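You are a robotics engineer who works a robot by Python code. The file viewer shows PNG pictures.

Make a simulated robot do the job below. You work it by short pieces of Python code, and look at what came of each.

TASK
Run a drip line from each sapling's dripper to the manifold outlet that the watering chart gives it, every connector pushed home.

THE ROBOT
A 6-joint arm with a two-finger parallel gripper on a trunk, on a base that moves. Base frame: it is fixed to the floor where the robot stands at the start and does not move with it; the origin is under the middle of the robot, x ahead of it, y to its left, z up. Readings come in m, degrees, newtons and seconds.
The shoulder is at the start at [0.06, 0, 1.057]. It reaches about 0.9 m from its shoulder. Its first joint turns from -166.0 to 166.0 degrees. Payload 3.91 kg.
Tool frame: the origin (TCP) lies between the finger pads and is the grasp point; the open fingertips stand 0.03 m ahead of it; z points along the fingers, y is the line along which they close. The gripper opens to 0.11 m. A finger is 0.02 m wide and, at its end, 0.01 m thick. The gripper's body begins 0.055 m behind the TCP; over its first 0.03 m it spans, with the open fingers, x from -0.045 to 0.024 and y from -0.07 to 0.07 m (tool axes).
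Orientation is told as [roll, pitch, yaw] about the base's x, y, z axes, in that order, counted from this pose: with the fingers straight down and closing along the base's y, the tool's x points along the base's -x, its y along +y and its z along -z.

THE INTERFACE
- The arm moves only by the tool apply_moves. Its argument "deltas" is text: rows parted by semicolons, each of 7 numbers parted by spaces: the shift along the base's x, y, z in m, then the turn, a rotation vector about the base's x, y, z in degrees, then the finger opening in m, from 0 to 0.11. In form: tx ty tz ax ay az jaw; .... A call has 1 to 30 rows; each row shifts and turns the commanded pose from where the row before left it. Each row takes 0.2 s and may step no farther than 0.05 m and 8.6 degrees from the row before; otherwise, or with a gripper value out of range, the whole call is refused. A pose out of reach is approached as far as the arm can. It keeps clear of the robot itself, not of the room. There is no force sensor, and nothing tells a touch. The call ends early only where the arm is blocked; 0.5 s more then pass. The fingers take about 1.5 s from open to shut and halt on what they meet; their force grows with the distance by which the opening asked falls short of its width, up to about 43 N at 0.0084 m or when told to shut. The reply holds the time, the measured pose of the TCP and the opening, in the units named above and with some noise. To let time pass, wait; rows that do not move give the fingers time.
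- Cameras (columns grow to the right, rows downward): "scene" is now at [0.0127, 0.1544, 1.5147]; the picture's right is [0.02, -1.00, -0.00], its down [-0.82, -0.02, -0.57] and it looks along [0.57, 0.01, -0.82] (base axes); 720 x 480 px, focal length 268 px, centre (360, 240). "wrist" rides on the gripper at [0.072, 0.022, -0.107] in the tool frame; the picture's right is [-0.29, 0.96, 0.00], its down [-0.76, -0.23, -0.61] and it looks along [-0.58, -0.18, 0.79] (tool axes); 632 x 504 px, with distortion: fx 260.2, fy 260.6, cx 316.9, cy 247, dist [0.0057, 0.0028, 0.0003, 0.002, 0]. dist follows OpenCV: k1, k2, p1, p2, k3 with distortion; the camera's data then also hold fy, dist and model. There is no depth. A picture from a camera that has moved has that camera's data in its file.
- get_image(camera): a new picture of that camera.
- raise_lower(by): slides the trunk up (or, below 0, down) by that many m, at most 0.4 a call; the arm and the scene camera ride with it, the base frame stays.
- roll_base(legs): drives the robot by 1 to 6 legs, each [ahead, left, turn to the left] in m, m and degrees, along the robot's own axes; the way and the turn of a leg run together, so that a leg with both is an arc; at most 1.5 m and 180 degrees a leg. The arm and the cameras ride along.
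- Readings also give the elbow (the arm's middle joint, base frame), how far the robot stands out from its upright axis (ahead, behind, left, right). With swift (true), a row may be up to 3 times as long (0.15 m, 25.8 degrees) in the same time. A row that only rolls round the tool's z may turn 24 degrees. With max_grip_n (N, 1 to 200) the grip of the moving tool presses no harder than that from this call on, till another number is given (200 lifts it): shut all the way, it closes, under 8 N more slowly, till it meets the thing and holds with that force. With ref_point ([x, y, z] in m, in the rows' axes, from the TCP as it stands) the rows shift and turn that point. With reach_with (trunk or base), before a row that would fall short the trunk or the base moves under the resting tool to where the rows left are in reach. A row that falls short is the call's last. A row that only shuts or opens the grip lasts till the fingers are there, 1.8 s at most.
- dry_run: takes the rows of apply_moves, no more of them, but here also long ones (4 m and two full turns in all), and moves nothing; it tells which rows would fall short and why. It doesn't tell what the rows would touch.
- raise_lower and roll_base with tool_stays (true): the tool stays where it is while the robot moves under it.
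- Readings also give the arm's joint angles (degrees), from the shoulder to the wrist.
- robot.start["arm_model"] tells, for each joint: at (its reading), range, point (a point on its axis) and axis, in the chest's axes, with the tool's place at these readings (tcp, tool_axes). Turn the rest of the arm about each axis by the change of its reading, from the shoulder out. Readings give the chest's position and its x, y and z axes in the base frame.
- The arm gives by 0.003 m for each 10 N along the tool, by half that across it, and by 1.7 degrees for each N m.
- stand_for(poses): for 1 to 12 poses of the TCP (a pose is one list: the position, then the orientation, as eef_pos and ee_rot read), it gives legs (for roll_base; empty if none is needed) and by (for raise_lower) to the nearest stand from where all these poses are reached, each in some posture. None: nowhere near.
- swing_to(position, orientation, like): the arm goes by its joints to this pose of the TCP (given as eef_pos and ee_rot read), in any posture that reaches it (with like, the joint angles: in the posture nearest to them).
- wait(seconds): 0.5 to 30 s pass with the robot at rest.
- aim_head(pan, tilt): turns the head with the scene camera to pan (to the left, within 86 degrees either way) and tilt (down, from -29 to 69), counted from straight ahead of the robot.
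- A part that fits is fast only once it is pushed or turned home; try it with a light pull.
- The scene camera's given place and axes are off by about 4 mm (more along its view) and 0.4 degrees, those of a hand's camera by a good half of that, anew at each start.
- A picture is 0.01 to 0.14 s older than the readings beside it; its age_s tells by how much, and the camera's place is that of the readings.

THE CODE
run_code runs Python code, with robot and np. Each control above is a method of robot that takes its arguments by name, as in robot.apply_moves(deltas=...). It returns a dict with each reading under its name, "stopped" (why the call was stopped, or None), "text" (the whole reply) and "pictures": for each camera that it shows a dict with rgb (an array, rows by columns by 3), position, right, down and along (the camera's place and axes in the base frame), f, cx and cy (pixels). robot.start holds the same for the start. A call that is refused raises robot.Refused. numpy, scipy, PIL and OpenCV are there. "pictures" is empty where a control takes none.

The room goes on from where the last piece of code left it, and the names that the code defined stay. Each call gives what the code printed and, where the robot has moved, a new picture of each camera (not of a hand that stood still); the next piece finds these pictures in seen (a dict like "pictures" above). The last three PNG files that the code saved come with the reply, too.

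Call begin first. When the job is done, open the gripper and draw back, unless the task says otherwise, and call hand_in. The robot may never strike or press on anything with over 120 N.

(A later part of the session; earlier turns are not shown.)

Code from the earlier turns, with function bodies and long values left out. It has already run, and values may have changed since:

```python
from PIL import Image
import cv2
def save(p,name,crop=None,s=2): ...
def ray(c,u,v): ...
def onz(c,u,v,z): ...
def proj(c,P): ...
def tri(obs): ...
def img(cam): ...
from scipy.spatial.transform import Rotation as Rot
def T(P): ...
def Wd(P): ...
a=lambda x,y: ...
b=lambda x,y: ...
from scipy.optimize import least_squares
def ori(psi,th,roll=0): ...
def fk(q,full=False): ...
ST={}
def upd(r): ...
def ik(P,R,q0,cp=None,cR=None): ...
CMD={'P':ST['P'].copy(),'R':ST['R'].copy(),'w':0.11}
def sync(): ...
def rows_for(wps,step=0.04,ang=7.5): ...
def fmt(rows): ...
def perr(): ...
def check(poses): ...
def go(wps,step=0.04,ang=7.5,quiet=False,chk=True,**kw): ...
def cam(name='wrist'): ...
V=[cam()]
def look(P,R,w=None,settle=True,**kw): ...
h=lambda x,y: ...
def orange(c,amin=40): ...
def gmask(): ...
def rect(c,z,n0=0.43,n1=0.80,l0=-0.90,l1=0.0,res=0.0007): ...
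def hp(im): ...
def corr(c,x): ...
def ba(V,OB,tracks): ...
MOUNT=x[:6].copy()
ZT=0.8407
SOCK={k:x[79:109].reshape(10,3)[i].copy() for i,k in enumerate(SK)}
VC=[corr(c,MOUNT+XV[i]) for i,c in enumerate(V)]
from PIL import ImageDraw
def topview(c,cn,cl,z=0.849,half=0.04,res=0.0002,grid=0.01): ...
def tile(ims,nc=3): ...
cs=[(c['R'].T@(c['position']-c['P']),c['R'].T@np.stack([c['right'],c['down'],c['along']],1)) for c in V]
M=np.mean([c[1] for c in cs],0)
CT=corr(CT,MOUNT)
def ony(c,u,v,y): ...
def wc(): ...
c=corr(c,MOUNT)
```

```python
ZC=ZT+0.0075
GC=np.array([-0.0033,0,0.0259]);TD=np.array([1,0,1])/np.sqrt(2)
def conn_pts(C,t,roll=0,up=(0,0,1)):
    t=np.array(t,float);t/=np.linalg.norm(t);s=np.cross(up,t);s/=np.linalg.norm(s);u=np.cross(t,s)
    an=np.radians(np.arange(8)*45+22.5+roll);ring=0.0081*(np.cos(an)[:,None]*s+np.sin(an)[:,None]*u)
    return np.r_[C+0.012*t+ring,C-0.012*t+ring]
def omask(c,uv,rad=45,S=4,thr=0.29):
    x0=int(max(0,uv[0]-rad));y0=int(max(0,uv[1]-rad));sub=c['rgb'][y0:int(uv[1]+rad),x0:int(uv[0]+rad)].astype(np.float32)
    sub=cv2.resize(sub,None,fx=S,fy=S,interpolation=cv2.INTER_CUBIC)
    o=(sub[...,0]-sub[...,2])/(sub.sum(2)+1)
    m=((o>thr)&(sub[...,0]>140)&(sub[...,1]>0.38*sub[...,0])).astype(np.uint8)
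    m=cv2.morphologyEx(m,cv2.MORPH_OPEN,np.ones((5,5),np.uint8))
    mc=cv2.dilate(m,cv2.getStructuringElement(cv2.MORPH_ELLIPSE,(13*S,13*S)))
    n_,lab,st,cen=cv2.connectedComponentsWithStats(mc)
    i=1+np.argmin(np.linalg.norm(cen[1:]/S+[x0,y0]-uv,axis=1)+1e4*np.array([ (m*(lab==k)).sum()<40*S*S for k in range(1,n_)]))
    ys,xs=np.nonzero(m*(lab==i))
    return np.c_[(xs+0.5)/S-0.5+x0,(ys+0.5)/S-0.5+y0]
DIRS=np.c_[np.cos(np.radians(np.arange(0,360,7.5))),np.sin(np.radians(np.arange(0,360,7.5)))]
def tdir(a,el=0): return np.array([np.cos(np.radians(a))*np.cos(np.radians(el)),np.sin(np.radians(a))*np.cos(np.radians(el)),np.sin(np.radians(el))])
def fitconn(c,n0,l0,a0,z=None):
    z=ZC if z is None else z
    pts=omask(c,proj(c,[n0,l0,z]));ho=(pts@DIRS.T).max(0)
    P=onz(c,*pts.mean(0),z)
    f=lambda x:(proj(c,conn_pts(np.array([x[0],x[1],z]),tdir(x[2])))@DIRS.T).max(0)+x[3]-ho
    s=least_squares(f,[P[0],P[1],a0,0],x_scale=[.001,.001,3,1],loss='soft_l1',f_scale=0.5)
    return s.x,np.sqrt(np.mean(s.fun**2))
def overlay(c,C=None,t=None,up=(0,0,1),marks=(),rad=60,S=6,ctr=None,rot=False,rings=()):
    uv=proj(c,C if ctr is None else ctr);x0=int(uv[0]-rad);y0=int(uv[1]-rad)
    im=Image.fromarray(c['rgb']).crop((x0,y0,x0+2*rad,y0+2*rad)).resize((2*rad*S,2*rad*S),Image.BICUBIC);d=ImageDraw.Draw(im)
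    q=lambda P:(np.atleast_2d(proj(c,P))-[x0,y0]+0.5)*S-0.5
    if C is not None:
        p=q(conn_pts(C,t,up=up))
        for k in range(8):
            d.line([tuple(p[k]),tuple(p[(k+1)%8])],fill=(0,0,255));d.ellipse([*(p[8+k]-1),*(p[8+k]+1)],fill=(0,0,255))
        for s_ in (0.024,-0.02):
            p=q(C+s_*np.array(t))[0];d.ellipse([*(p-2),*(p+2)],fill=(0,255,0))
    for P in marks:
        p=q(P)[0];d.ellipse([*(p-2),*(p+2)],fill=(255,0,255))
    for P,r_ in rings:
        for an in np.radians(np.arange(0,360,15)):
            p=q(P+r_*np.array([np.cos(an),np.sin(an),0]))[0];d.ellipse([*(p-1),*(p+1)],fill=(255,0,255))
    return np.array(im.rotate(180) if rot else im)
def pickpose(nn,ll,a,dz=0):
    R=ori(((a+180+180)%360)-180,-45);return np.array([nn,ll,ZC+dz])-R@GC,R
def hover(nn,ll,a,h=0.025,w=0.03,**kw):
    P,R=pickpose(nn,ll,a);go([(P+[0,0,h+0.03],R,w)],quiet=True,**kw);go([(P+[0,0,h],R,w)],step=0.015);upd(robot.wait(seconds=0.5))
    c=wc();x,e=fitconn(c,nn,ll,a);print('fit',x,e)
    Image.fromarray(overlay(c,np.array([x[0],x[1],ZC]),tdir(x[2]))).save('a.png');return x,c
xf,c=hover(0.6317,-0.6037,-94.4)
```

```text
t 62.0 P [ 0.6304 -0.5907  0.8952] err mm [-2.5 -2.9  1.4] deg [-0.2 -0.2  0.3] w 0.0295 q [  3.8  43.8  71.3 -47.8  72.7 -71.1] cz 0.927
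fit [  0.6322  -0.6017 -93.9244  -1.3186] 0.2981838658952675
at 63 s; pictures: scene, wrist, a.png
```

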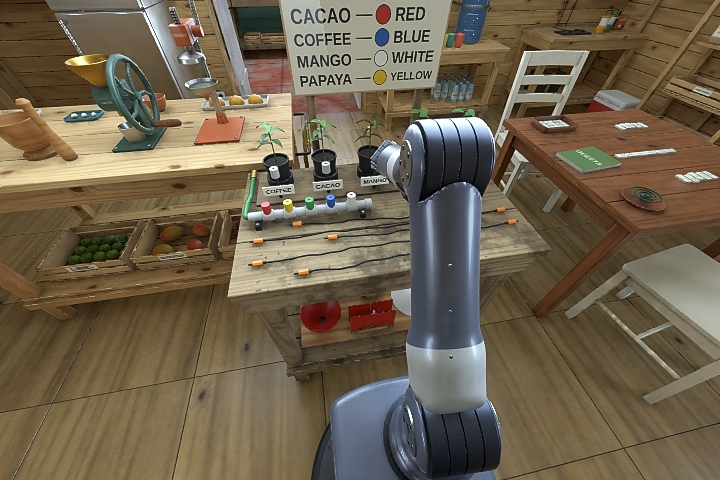

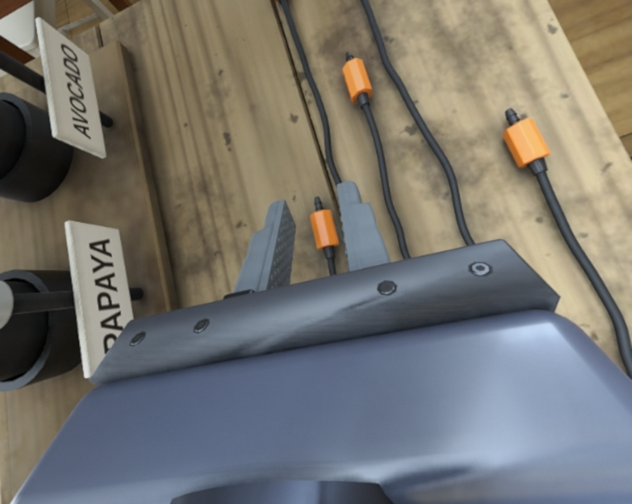

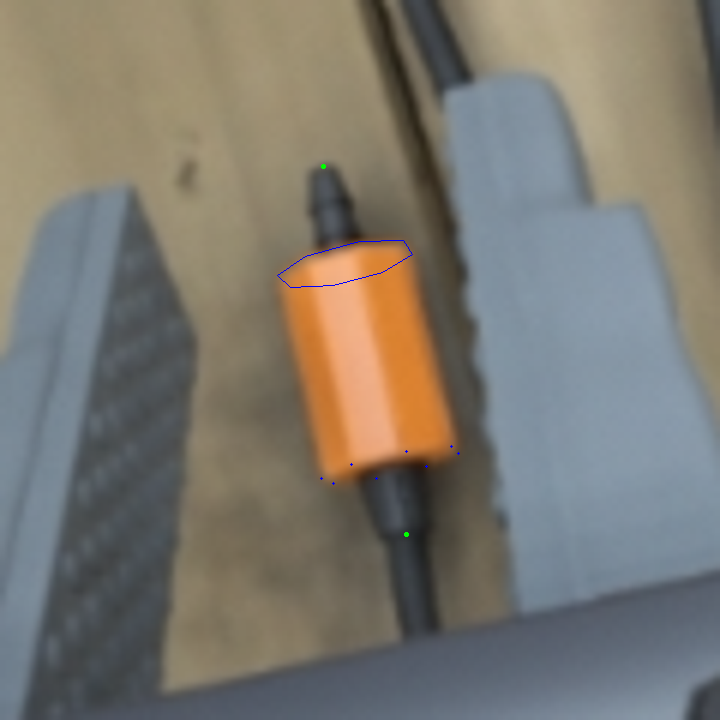

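```python
RCT=np.stack([CT['right'],CT['down'],CT['along']],1)
def tool_of(c):
    R=np.stack([c['right'],c['down'],c['along']],1)@RCT.T;return c['position']-R@CT['position'],R
def fkw():
    p,R=fk(ST['q']);return ST['cp']+ST['cR']@p
def rep():
    c=wc();P,R=tool_of(c);print('eef',np.round(perr()[0],1),'cam',np.round((P-CMD['P'])*1000,1),'fk',np.round((fkw()-CMD['P'])*1000,1),'conn',fitconn(c,0.632,-0.602,-94)[0],ST['q'])
rep();rep()
for i in range(3):
    go([(None,)]*4,quiet=True);rep()
```

```text
eef [-2.4 -3.   1.6] cam [-1.5 -2.9  1.2] fk [-2.1 -3.7  2.2] conn [  0.6322  -0.6016 -93.9313  -1.3245] [  3.8  43.8  71.3 -47.8  72.7 -71.2]
eef [-2.4 -3.   1.6] cam [-1.5 -2.9  1.2] fk [-2.1 -3.7  2.2] conn [  0.6322  -0.6017 -93.8846  -1.3361] [  3.8  43.8  71.3 -47.8  72.7 -71.2]
eef [-2.4 -3.   1.7] cam [-1.5 -3.   1.3] fk [-2.1 -3.7  2.2] conn [  0.6322  -0.6016 -94.1764  -1.3448] [  3.8  43.8  71.3 -47.8  72.7 -71.2]
eef [-2.4 -3.   1.7] cam [-1.5 -3.   1.3] fk [-2.1 -3.7  2.2] conn [  0.6322  -0.6016 -94.1615  -1.3597] [  3.8  43.8  71.3 -47.8  72.7 -71.2]
eef [-2.4 -3.   1.7] cam [-1.5 -3.   1.3] fk [-2.1 -3.7  2.2] conn [  0.6322  -0.6017 -94.0471  -1.336 ] [  3.8  43.8  71.3 -47.8  72.7 -71.2]
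at 65 s; pictures: scene, wrist
```

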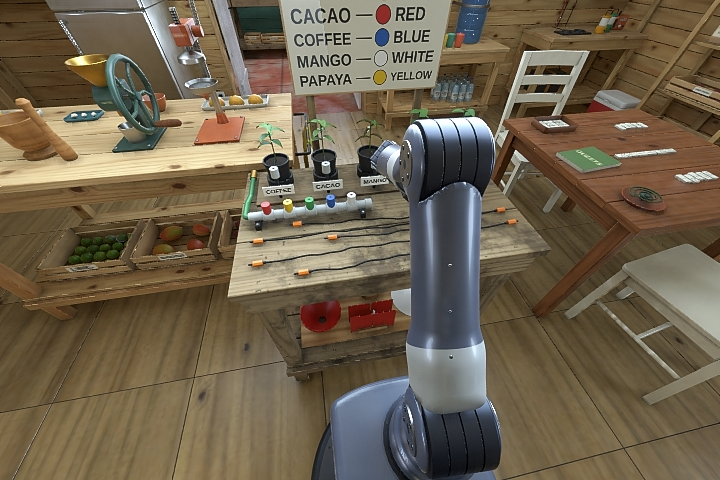

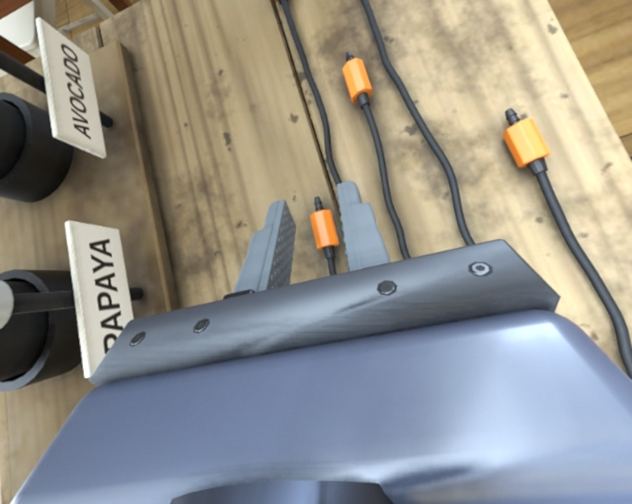

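```python
def zest(c): return (tool_of(c)[0][2]+ST['P'][2])/2
def descend(xf,hs=(0.010,0.003,0.0),dz=0,w=0.026,off=(0,0,0)):
    for h_ in hs:
        c=wc();x,e=fitconn(c,*xf[:3]);Pc,Rc=tool_of(c);Pc[2]=zest(c)
        if e>0.8 or np.hypot(x[0]-xf[0],x[1]-xf[1])>0.006: print('odd fit',x,e);x=xf
        P,R=pickpose(x[0],x[1],xf[2],dz+h_);d=P+off-Pc
        print('h',h_,'fit',x,round(e,2),'move',np.round(d*1000,1))
        go([(CMD['P']+d,R,w)],step=0.01,quiet=True,chk=False)
    c=wc();x,e=fitconn(c,*xf[:3]);Pc,Rc=tool_of(c)
    Ct=Rc.T@(np.array([x[0],x[1],ZC])-np.r_[Pc[:2],zest(c)])
    print('in tool',np.round(Ct*1000,1),'fit',x,round(e,2),'z',Pc[2],ST['P'][2])
    Image.fromarray(overlay(c,np.array([x[0],x[1],ZC]),tdir(x[2]))).save('a.png')
    return Ct
Ct=descend(xf,hs=(0.008,0.0),dz=0.002,w=0.024,off=(0.0015,0,0))
def grip(w=0.0,**kw):
    go([(None,None,w)],chk=False,**kw)
grip(0)
upd(robot.wait(seconds=0.5));print(ST['w'])
c=wc();Pc,Rc=tool_of(c);Ct[1]=0
Image.fromarray(overlay(c,Pc+Rc@Ct,Rc@TD)).save('b.png')
```

```text
h 0.008 fit [  0.6322  -0.6016 -94.3188  -1.3204] 0.34 move [  3.3   5.  -16.5]
h 0.0 fit [  0.6319  -0.6029 -96.4079  -2.0003] 0.56 move [-0.  -2.4 -9.1]
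in tool [-5.6  1.9 28.3] fit [  0.6322  -0.6035 -96.3296  -2.0464] 0.58 z 0.8726799071644393 0.8716999999999999
t 67.4 P [ 0.634  -0.5854  0.8712] err mm [-2.2 -0.2  2.9] deg [-0.3  0.2  0. ] w 0.014 q [  3.3  46.4  71.5 -48.6  71.4 -69. ] cz 0.926
0.014
at 68 s; pictures: scene, wrist, a.png, b.png
```

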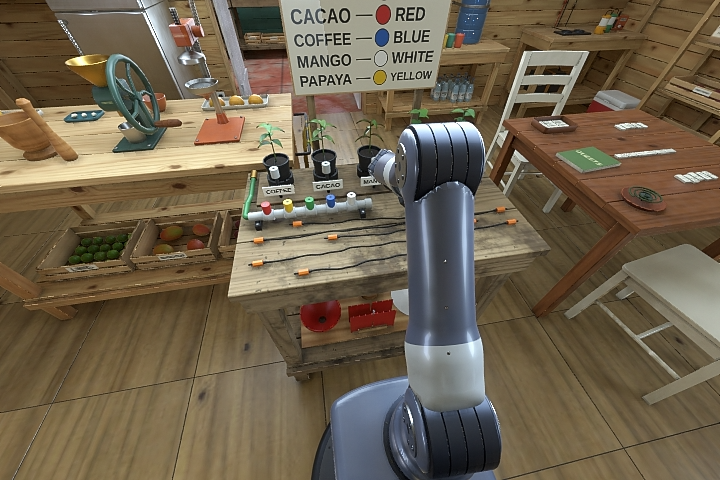

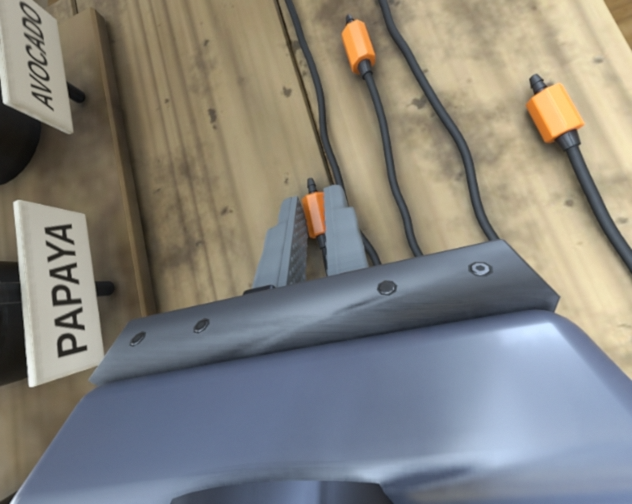

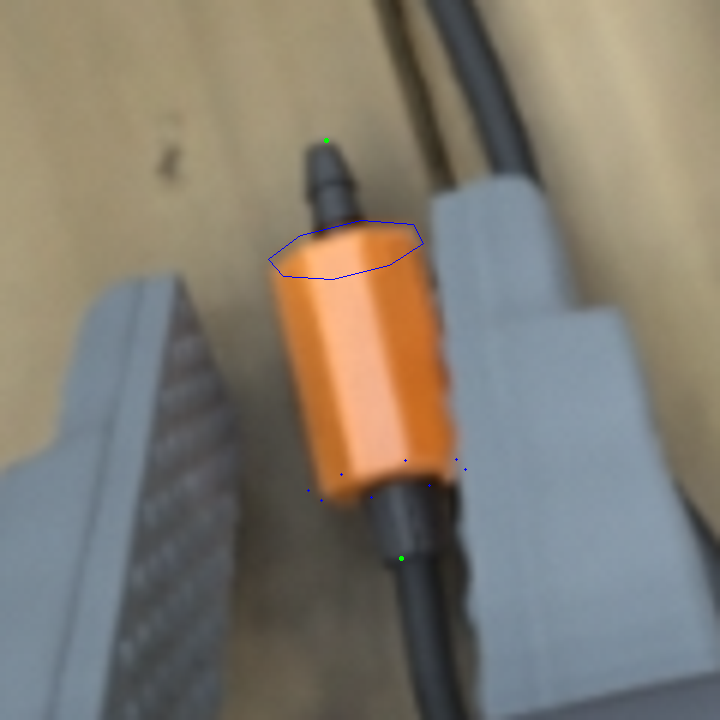

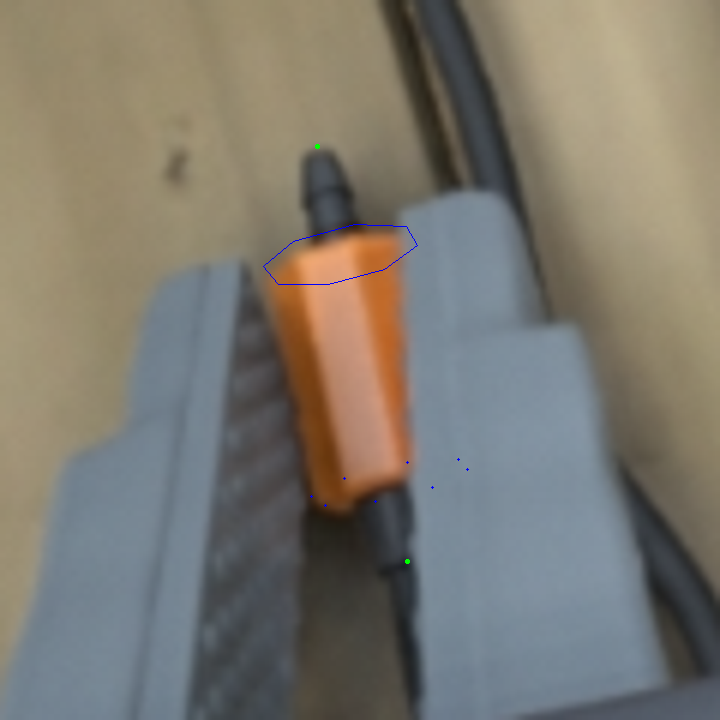

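```python
go([(CMD['P']+[0,0,0.03],)],step=0.015,quiet=True)
go([([0.595,-0.60,0.98],ori(85,-45)),([0.585,-0.70,0.98],)],step=0.02)
def sc(name='a.png',crop=(210,140,560,310),s=3.5):
    c=cam('scene');save(c,name,crop,s);return c
s=sc()
```

```text
t 71.5 P [ 0.5822 -0.6992  0.9785] err mm [-2.8  0.8 -1.5] deg [ 0.1 -0.2 -0.1] w 0.014 q [ 16.8  34.4  71.3 -47.1  70.7 -86.5] cz 0.927
at 71 s; pictures: scene, wrist, a.png
```

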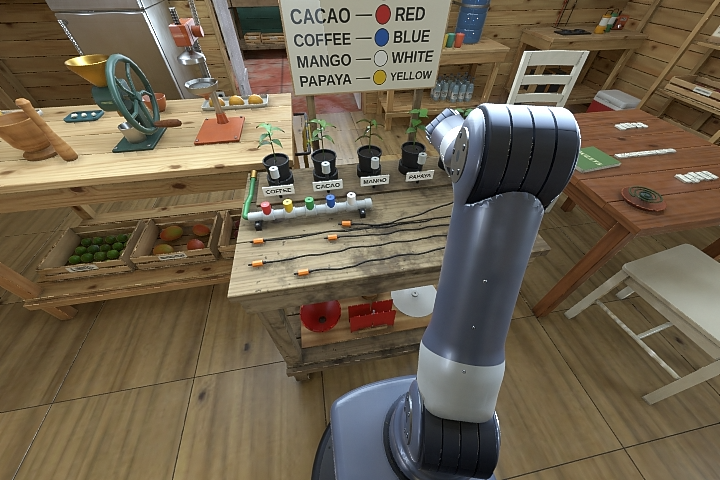

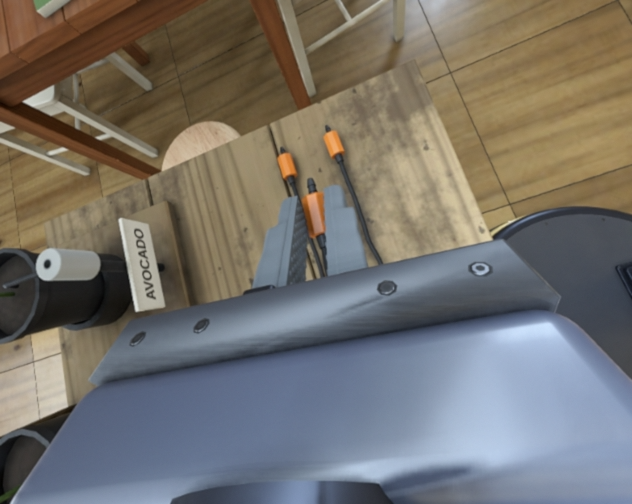

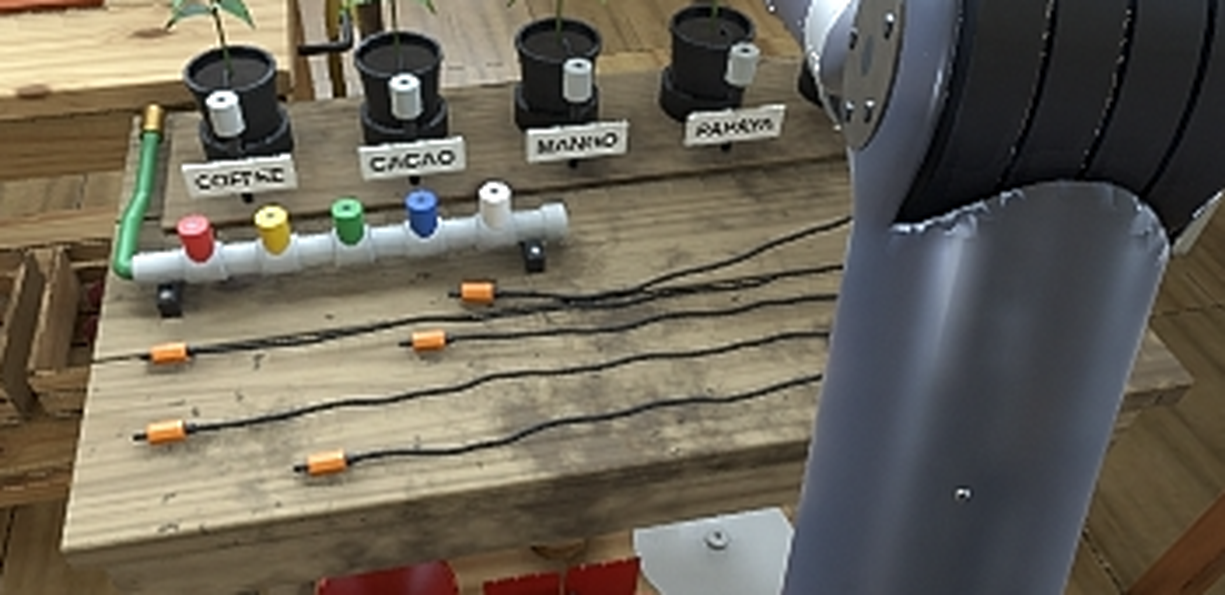

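```python
go([([0.60,-0.745,0.98],),([0.655,-0.79,0.96],),([0.668,-0.815,0.91],ori(90,-45))],step=0.02)
s=sc()
print(onz(s,*[ (cen) for cen,st,m in orange(s,10) if 350<cen[0]<420 and 210<cen[1]<230][0],ZC))
```

```text
t 73.9 P [ 0.6683 -0.8157  0.9093] err mm [ 0.3 -0.7 -0.7] deg [ 0.1 -0.3  0.1] w 0.014 q [ 25.2  55.6  46.8 -45.4  63.4 -99. ] cz 0.927
[ 0.6291 -0.4272  0.8482]
at 74 s; pictures: scene, wrist, a.png
```

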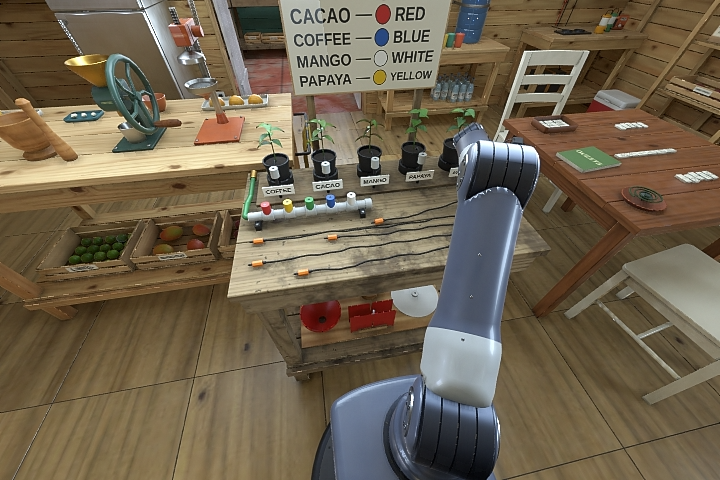

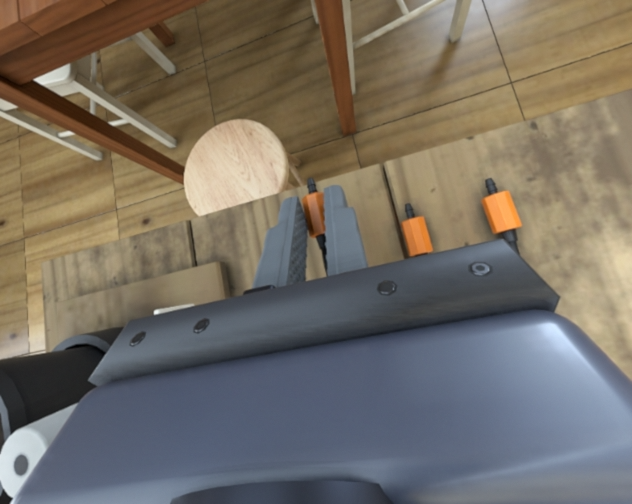

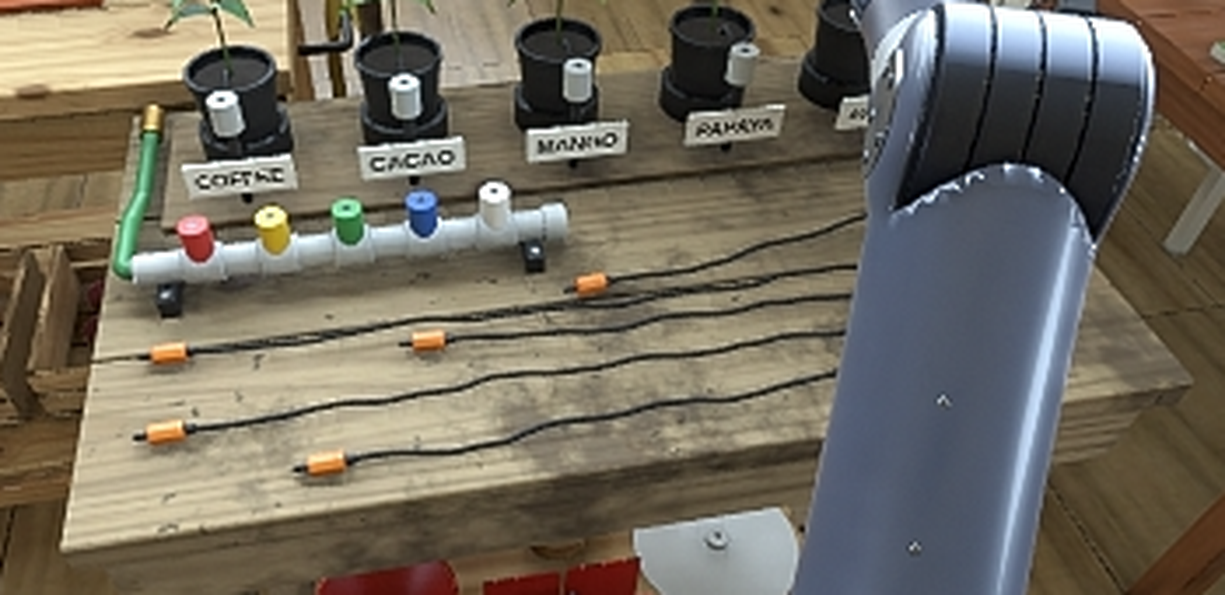

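```python
go([([0.668,-0.818,0.873],)],step=0.012)
grip(0.03)
go([(CMD['P']+[-0.01,0.01,0.05],)],step=0.02,quiet=True)
c=wc();print(fitconn(c,0.668,-0.835,-90))
go([([0.60,-0.62,1.02],ori(70,-30)),([0.57,-0.50,1.03],ori(0,0)),([0.60,-0.46,1.0],ori(-80,-40))])
xf,c=hover(0.629,-0.427,95,h=0.035)
```

```text
t 75.2 P [ 0.6675 -0.8164  0.8731] err mm [-0.5  1.6  0.1] deg [ 0.1 -0.3  0.1] w 0.014 q [ 25.5  57.8  49.1 -47.2  60.  -95.4] cz 0.927
t 75.7 P [ 0.6674 -0.8164  0.8732] err mm [-0.6  1.6  0.2] deg [ 0.2 -0.2 -0. ] w 0.0301 q [ 25.5  57.9  49.1 -47.2  60.1 -95.5] cz 0.927
(array([  0.6673,  -0.8324, -90.1837,  -1.2767]), np.float64(0.3595835250273924))
t 83.1 P [ 0.5996 -0.4592  1.0018] err mm [-0.4  0.8  1.8] deg [ 0.   0.4 -0.3] w 0.0301 q [ 19.5  38.6  58.4  35.1 102.9  62.9] cz 0.927
t 84.7 P [ 0.6302 -0.4408  0.9054] err mm [-0.2  2.1  1.6] deg [-0.1  0.5  0.1] w 0.0301 q [18.3 47.4 62.7 40.2 91.3 59.9] cz 0.927
fit [ 0.6255 -0.4297 96.5524 -1.3626] 0.3380267603798788
at 85 s; pictures: scene, wrist, a.png
```

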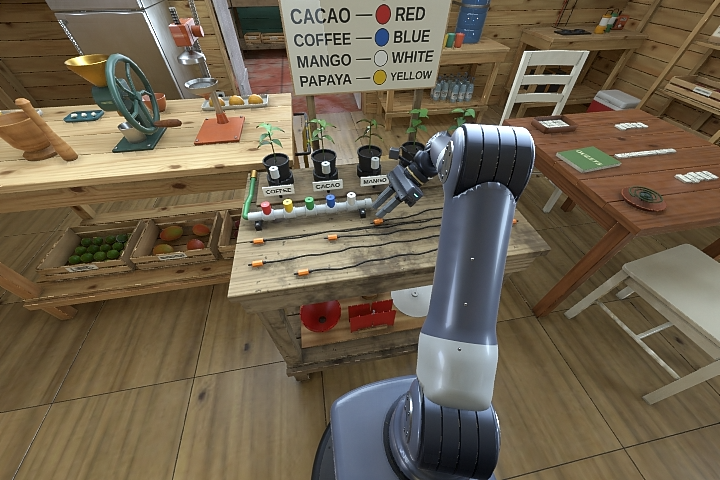

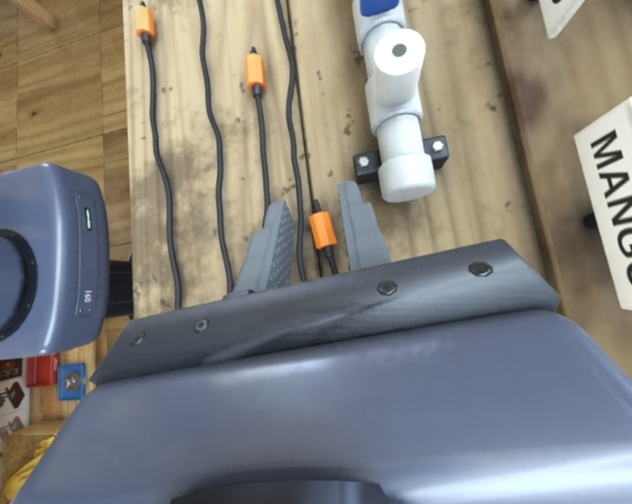

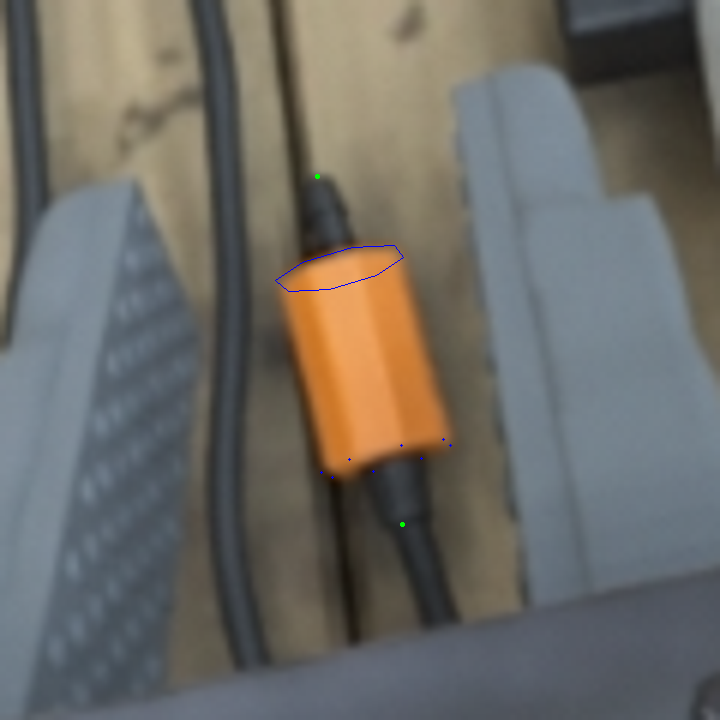

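```python
Ct=descend(xf,hs=(0.010,0.0),dz=0.003,w=0.024,off=(0.001,0,0))
grip(0)
go([(CMD['P']+[0,0,0.004],),(CMD['P']+[0.018,-0.003,0.004],ori(-88,-45)),(CMD['P']+[0.018,-0.003,0.0005],)],step=0.008)
grip(0.028)
go([(CMD['P']+[0,0,0.015],)],step=0.008);upd(robot.wait(seconds=0.5))
c=wc();xf,e=fitconn(c,0.6445,-0.433,92);print(xf,e)
Ct=descend(xf,hs=(0.005,0.0),dz=0.0,w=0.028)
```

```text
h 0.01 fit [ 0.6254 -0.43   95.9621 -1.2878] 0.41 move [ -2.8  -4.2 -22.7]
h 0.0 fit [ 0.625  -0.4277 95.852  -1.6061] 0.39 move [  0.6   2.2 -10.6]
in tool [-5.7  0.  28.5] fit [ 0.6265 -0.4284 96.8889 -1.471 ] 0.36 z 0.8730310260113756 0.8715999999999999
t 87.4 P [ 0.6273 -0.4452  0.8721] err mm [-0.9 -0.2  1.5] deg [0.2 0.6 0.2] w 0.0141 q [18.7 50.2 64.1 39.9 89.4 55.9] cz 0.927
t 88.7 P [ 0.6447 -0.4472  0.8721] err mm [-1.5  0.7  1. ] deg [ 0.3  0.4 -0. ] w 0.0141 q [18.9 51.2 62.2 41.6 87.4 59.5] cz 0.927
t 89.6 P [ 0.6446 -0.4483  0.8711] err mm [-1.6 -0.4 -0. ] deg [0.3 0.5 0. ] w 0.0284 q [18.9 51.2 62.3 41.5 87.4 59.4] cz 0.927
t 90.6 P [ 0.6443 -0.4482  0.8876] err mm [-1.8 -0.2  1.5] deg [0.2 0.5 0. ] w 0.0284 q [19.  50.1 61.4 41.5 88.9 60.7] cz 0.927
[ 0.6444 -0.432  91.5732 -1.1254] 0.33659907653213955
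h 0.005 fit [ 0.6444 -0.4319 91.8355 -1.1331] 0.36 move [ -0.8   0.6 -14.3]
h 0.0 fit [ 0.6447 -0.4311 91.3568 -1.3027] 0.32 move [ 0.1  0.4 -4.1]
in tool [-3.7 -0.1 24.9] fit [ 0.6449 -0.4323 90.8444 -1.8011] 0.39 z 0.8680674688944866 0.8685999999999999
at 92 s; pictures: scene, wrist, a.png
```

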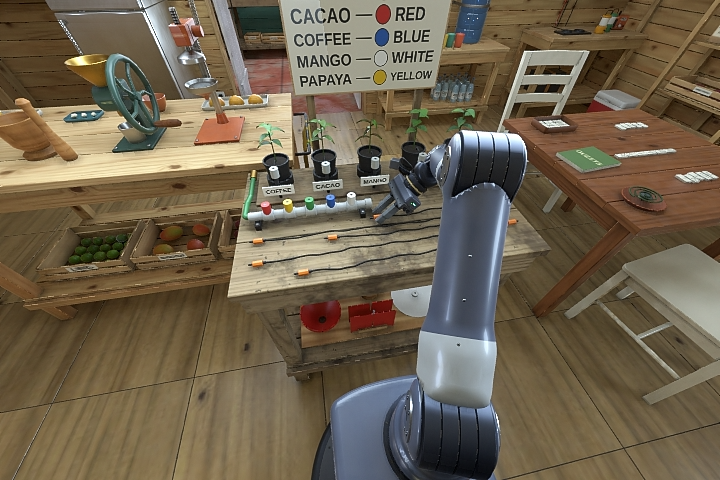

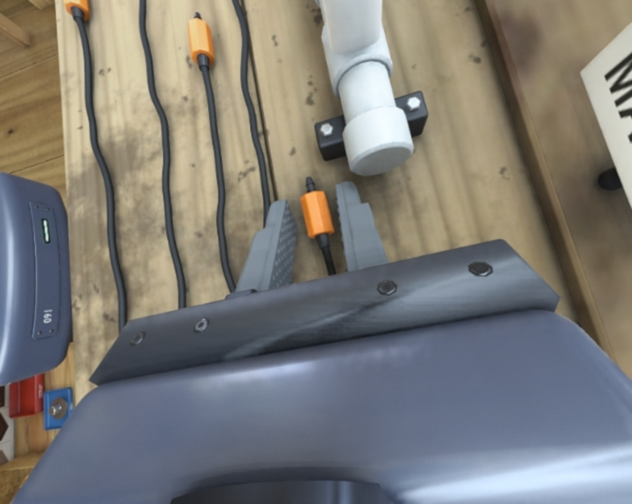

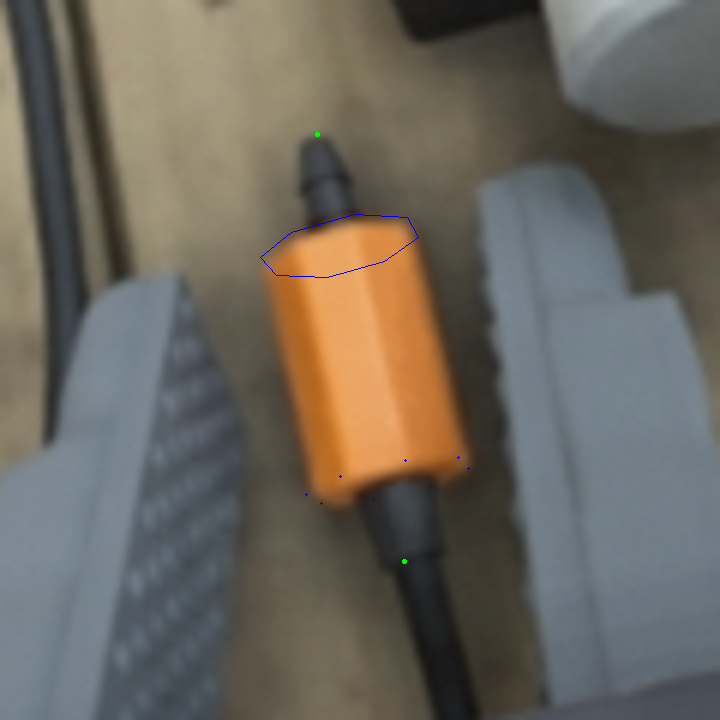

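```python
go([(CMD['P']+[0,-0.0015,0],)],quiet=True,chk=False)
def close_and_lift(xf,lift=0.03):
    global INH
    c=wc();x,e=fitconn(c,*xf[:3]);Pc,Rc=tool_of(c)
    Ct=Rc.T@(np.array([x[0],x[1],ZC])-np.r_[Pc[:2],zest(c)]);print('in tool',np.round(Ct*1000,1))
    grip(0);upd(robot.wait(seconds=0.5));Ct[1]=0
    tt=Rc.T@tdir(x[2]);tt[1]=0;tt/=np.linalg.norm(tt)
    c1=wc()
    go([(CMD['P']+[0,0,lift],)],step=0.012)
    c2=wc()
    INH=dict(C=Ct,t=tt,c1=c1,c2=c2)
    Image.fromarray(tile([overlay(dict(CT,rgb=k['rgb']),Ct,tt,up=(1,0,-1),rad=50) for k in (c1,c2)],2)).save('a.png')
close_and_lift(xf)
```

```text
in tool [-2.7  0.4 25.7]
t 93.7 P [ 0.6439 -0.4496  0.8688] err mm [-1.6 -1.1  1.1] deg [ 0.2  0.1 -0.2] w 0.0142 q [19.2 51.1 63.1 41.8 86.5 58.9] cz 0.927
t 95.2 P [ 0.6444 -0.448   0.8993] err mm [-1.1  0.4  1.6] deg [ 0.2  0.1 -0.2] w 0.0142 q [19.  48.7 61.6 41.7 89.2 61.5] cz 0.927
at 95 s; pictures: scene, wrist, a.png
```

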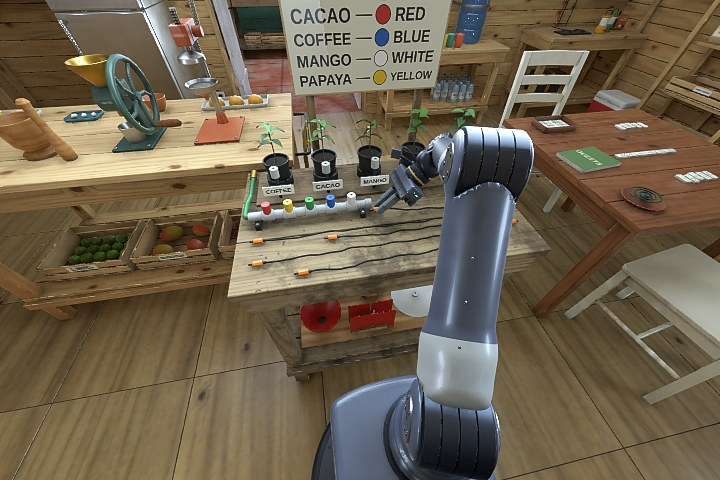

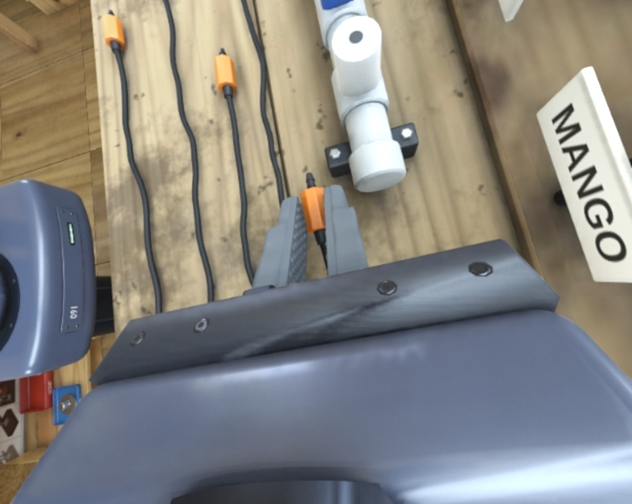

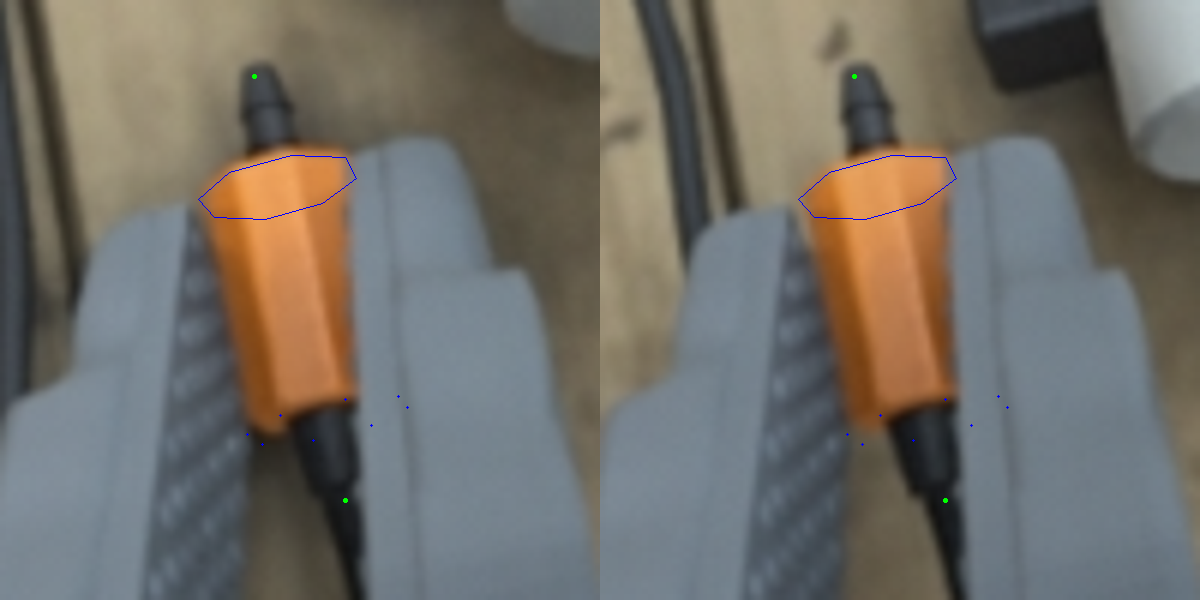

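```python
def handview(c,C=None,t=None,res=0.0001):
    C=INH['C'] if C is None else C;t=INH['t'] if t is None else t
    ss=np.arange(-0.025,0.035,res);ys=np.arange(-0.012,0.012,res)
    Y,S=np.meshgrid(ys,ss);P=C+S.ravel()[:,None]*t+Y.ravel()[:,None]*np.array([0,1,0])
    uv=proj(CT,P).astype(np.float32)
    return cv2.remap(c['rgb'],uv[:,0].reshape(S.shape),uv[:,1].reshape(S.shape),cv2.INTER_CUBIC),ss,ys
def barb(c):
    im,ss,ys=handview(c);g=im.astype(float)[...,0]
    # lateral centre from the barb's edges
    out=[]
    for s0 in (0.016,0.018,0.020,0.021):
        row=g[np.argmin(abs(ss-s0))-3:np.argmin(abs(ss-s0))+4].mean(0);d=np.gradient(cv2.GaussianBlur(row[None],(0,0),2)[0])
        m=(abs(ys)<0.0045);l_=ys[np.argmin(np.where(m&(ys<0.0005),d,0))];r_=ys[np.argmax(np.where(m&(ys>-0.0005),d,0))];out.append(((l_+r_)/2,r_-l_))
    yc=np.median([o[0] for o in out]);j=np.argmin(abs(ys-yc))
    col=g[:,j-8:j+9].mean(1);d=np.gradient(cv2.GaussianBlur(col[None],(0,0),2)[0])
    tip=ss[np.argmax(np.where((ss>0.019)&(ss<0.031),d,0))];fr=ss[np.argmin(np.where((ss>0.008)&(ss<0.019),d,0))];re=ss[np.argmax(np.where((ss>-0.019)&(ss<-0.006),d,0))]
    return dict(y=round(yc*1000,2),w=[round(o[1]*1000,1) for o in out],tip=round(tip*1000,1),front=round(fr*1000,1),rear=round(re*1000,1))
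print(barb(INH['c1']),barb(INH['c2']))
def inspose(k,h,psi=0,d=(0,0,0)):
    t=INH['t'];th=np.degrees(np.arctan2(t[0],t[2]));R=ori(psi,th)
    tip=INH['C']+0.024*t
    return SOCK[k]+[0,0,h]+np.array(d)-R@tip,R
b_=barb(INH['c2']);INH['C']=INH['C']+INH['t']*(b_['tip']-24.3)/1000
print(INH['C'],INH['t'])
P,R=inspose('wht',0.02)
go([([0.64,-0.44,0.99],),(P+[-0.01,-0.02,0.03],R)],step=0.02,ang=6)
go([(P,R)],step=0.012);upd(robot.wait(seconds=0.5))
def insview(k,name='a.png'):
    c=wc();Pc,Rc=tool_of(c);C=Pc+Rc@INH['C'];t=Rc@INH['t']
    Image.fromarray(overlay(c,C,t,up=Rc@np.array([1,0,-1]),rings=[(SOCK[k],0.011),(SOCK[k],0.003)],rad=70,ctr=C+0.02*t,rot=True)).save(name)
    print('tip-sock cam',np.round((C+0.024*t-SOCK[k])*1000,1),'eef',np.round((ST['P']+ST['R']@(INH['C']+0.024*INH['t'])-SOCK[k])*1000,1),'axis',t)
    return c
c=insview('wht');print(barb(c));s=sc('b.png')
```

```text
{'y': np.float64(0.37), 'w': [np.float64(2.8), np.float64(5.0), np.float64(5.3), np.float64(4.9)], 'tip': np.float64(25.3), 'front': np.float64(15.8), 'rear': np.float64(-10.0)} {'y': np.float64(0.37), 'w': [np.float64(5.6), np.float64(4.9), np.float64(5.3), np.float64(4.8)], 'tip': np.float64(25.3), 'front': np.float64(15.8), 'rear': np.float64(-10.0)}
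[-0.002   0.      0.0264] [0.704  0.     0.7102]
t 101.3 P [ 0.6532 -0.3801  1.0029] err mm [-0.2  0.8  0.9] deg [ 0.1  0.3 -0.1] w 0.0142 q [-4.4 17.7 90.4 -6.7 27.6  9.3] cz 0.927
t 102.6 P [ 0.6642 -0.3612  0.9723] err mm [ 0.7 -0.3  0.3] deg [ 0.1  0.3 -0.2] w 0.0142 q [ -7.   21.6  91.2 -12.6  23.5  16.9] cz 0.927
tip-sock cam [ 0.9 -2.4 19.7] eef [ 0.5 -0.1 20.3] axis [-0.0058  0.0015 -1.    ]
{'y': np.float64(0.35), 'w': [np.float64(5.0), np.float64(4.7), np.float64(4.8), np.float64(4.4)], 'tip': np.float64(24.3), 'front': np.float64(14.6), 'rear': np.float64(-11.5)}
at 103 s; pictures: scene, wrist, a.png, b.png
```

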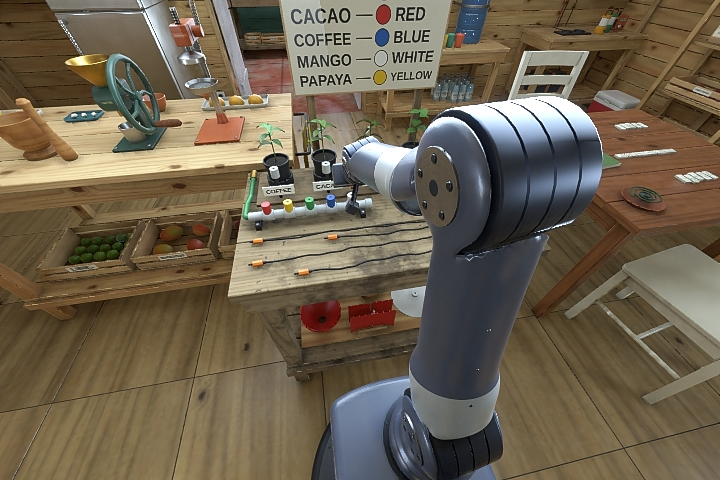

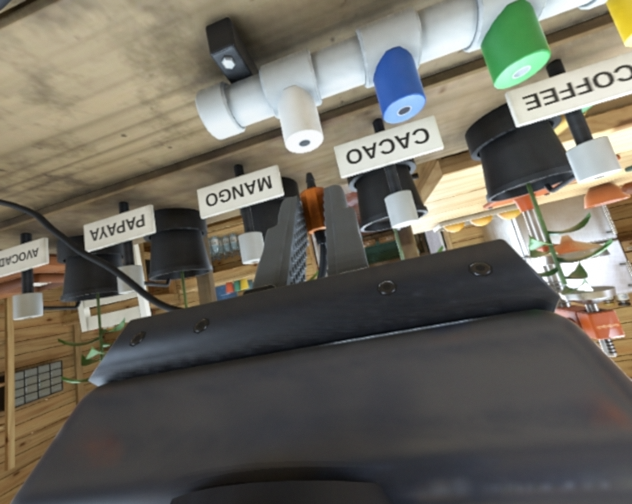

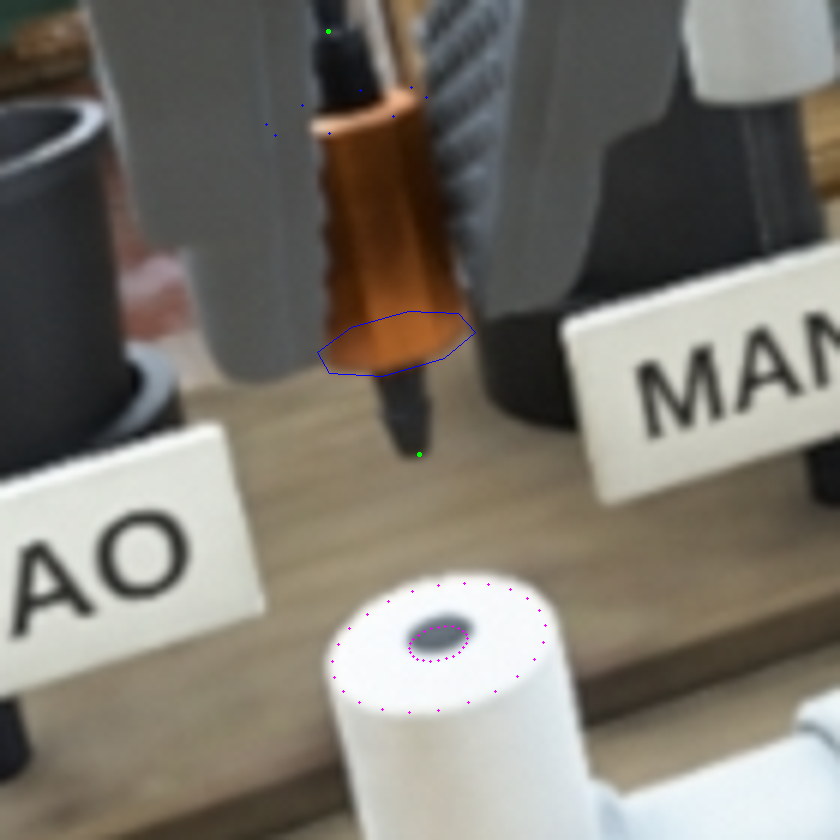

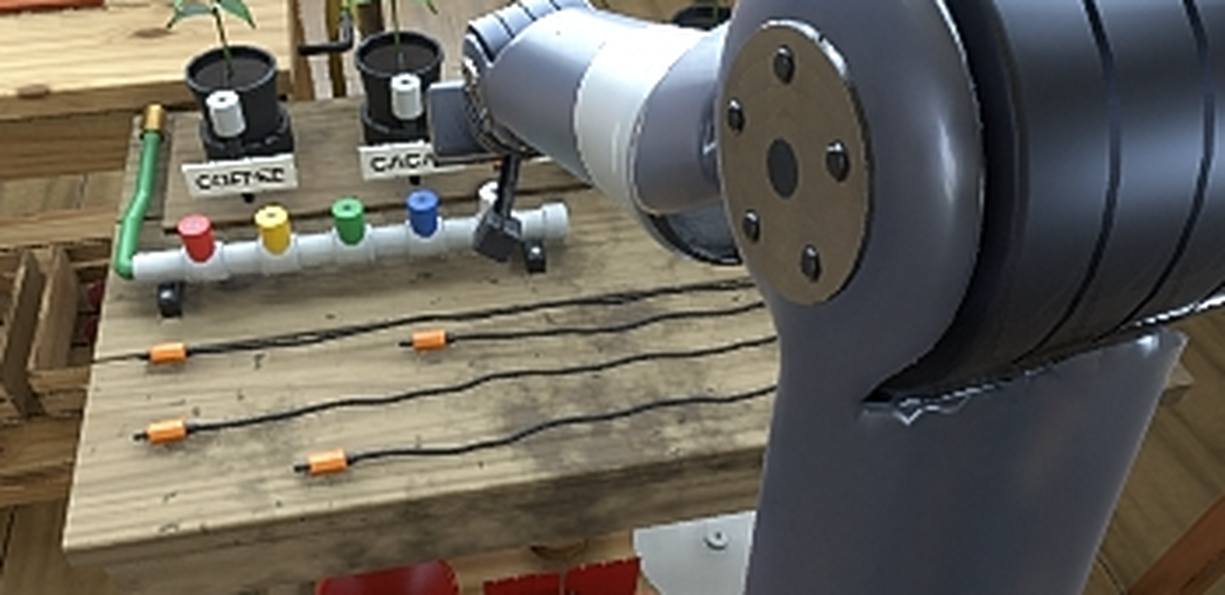

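```python
def hole(c,k,search=0.003,half=False):
    S=SOCK[k];res=0.0002;N=int(0.017/res)
    g=np.arange(-N,N+1)*res;X,Y=np.meshgrid(g,g,indexing='ij')
    uv=proj(c,np.c_[S[0]+X.ravel(),S[1]+Y.ravel(),np.full(X.size,S[2])]).astype(np.float32)
    im=cv2.remap(c['rgb'],uv[:,0].reshape(X.shape),uv[:,1].reshape(X.shape),cv2.INTER_CUBIC).astype(np.float32)
    M=int(0.006/res);gg=np.arange(-M,M+1)*res;r=np.hypot(*np.meshgrid(gg,gg))
    a_=(r<0.0032).astype(np.float32);b_=((r>0.0036)&(r<0.0058)).astype(np.float32);K=a_/a_.sum()-b_/b_.sum()
    resp=np.sqrt(sum(cv2.filter2D(im[...,i],-1,K)**2 for i in range(3)))
    resp[np.hypot(X,Y)>search]=0;i,j=np.unravel_index(resp.argmax(),resp.shape)
    P=S+[g[i],g[j],0];return proj(c,P),resp.max(),np.array([g[i],g[j]])
def localize(c,ks,verbose=True):
    obs=[]
    for k in ks:
        uv=proj(c,SOCK[k])
        if not(15<uv[0]<617 and 12<uv[1]<300) or (SOCK[k]-c['position'])@c['along']<0.03: continue
        p,sco,d=hole(c,k,0.005)
        if verbose: print('  ',k,np.round(p,1),round(float(sco)),np.round(d*1000,1))
        if sco>25: obs.append((k,p))
    Pc,Rc=tool_of(c);d0=(ST['P']-Pc)/2
    def mk(x):
        d=dict(c);d['position']=c['position']+x[:3];Q=Rot.from_rotvec(x[3:]).as_matrix()
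        for a_ in ('right','down','along'): d[a_]=Q@c[a_]
        return d
    def f(x):
        d=mk(x);return np.r_[(x[:3]-d0)/0.0008,x[3:]/np.radians(0.12),np.concatenate([(proj(d,SOCK[k])-p)/(0.25 if k==ks[0] else 0.8) for k,p in obs]+[[]])]
    s=least_squares(f,np.zeros(6),x_scale=0.001,loss='soft_l1',f_scale=2);return mk(s.x)
def tiperr(k,others=(),name='a.png',verbose=True):
    c=localize(wc(),[k]+list(others),verbose);Pc,Rc=tool_of(c);C=Pc+Rc@INH['C'];t=Rc@INH['t']
    e=C+0.024*t-SOCK[k];print('tip-sock',np.round(e*1000,1),'axis',np.round(t,3))
    ov=overlay(c,C,t,up=Rc@np.array([1,0,-1]),rings=[(SOCK[k],0.0118),(SOCK[k],0.0033)],rad=55,ctr=C+0.015*t,rot=True)
    if name: Image.fromarray(ov).save(name)
    return e,c,ov
INH['C'][1]=0.00035
e,c,_=tiperr('wht',['blu','grn'])
go([(CMD['P']-e+[0,0,0.007],)],step=0.006,chk=False);upd(robot.wait(seconds=0.5))
e,c,_=tiperr('wht',['blu','grn'])
go([(CMD['P']-e+[0,0,0.004],)],step=0.006,chk=False);upd(robot.wait(seconds=0.5))
e,c,_=tiperr('wht',['blu','grn'],'b.png')
```

```text
wht [304.1 142.8] 204 [ 1.4 -0.6]
   blu [403.9 110.3] 153 [ 1.2 -1.2]
   grn [522.7  70.7] 51 [ 0.8 -0.6]
tip-sock [-0.1 -1.4 19.5] axis [-0.007  0.002 -1.   ]
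t 104.2 P [ 0.663  -0.3586  0.9597] err mm [-0.5  0.9  0.2] deg [ 0.1  0.2 -0.1] w 0.0142 q [ -7.4  22.4  92.3 -14.3  21.6  18.8] cz 0.927
   wht [305.1 161.1] 166 [1.6 2. ]
   blu [405.5 129.9] 118 [1.4 1.6]
   grn [522.8  93.4] 70 [1.8 1.8]
tip-sock [-1.5  0.7  8.5] axis [-0.006  0.002 -1.   ]
t 105.6 P [ 0.6654 -0.3594  0.9548] err mm [ 0.3  0.8 -0.1] deg [0.1 0.3 0. ] w 0.0142 q [ -7.3  23.1  92.2 -14.5  21.1  19. ] cz 0.927
   wht [305.1 166.4] 118 [-3.4  0.6]
   blu [407.8 134.9] 92 [-3.8 -1.2]
   grn [527.8  97.9] 82 [-3.8 -2.8]
tip-sock [0.8 0.9 4. ] axis [-0.005  0.001 -1.   ]
at 106 s; pictures: scene, wrist, a.png, b.png
```

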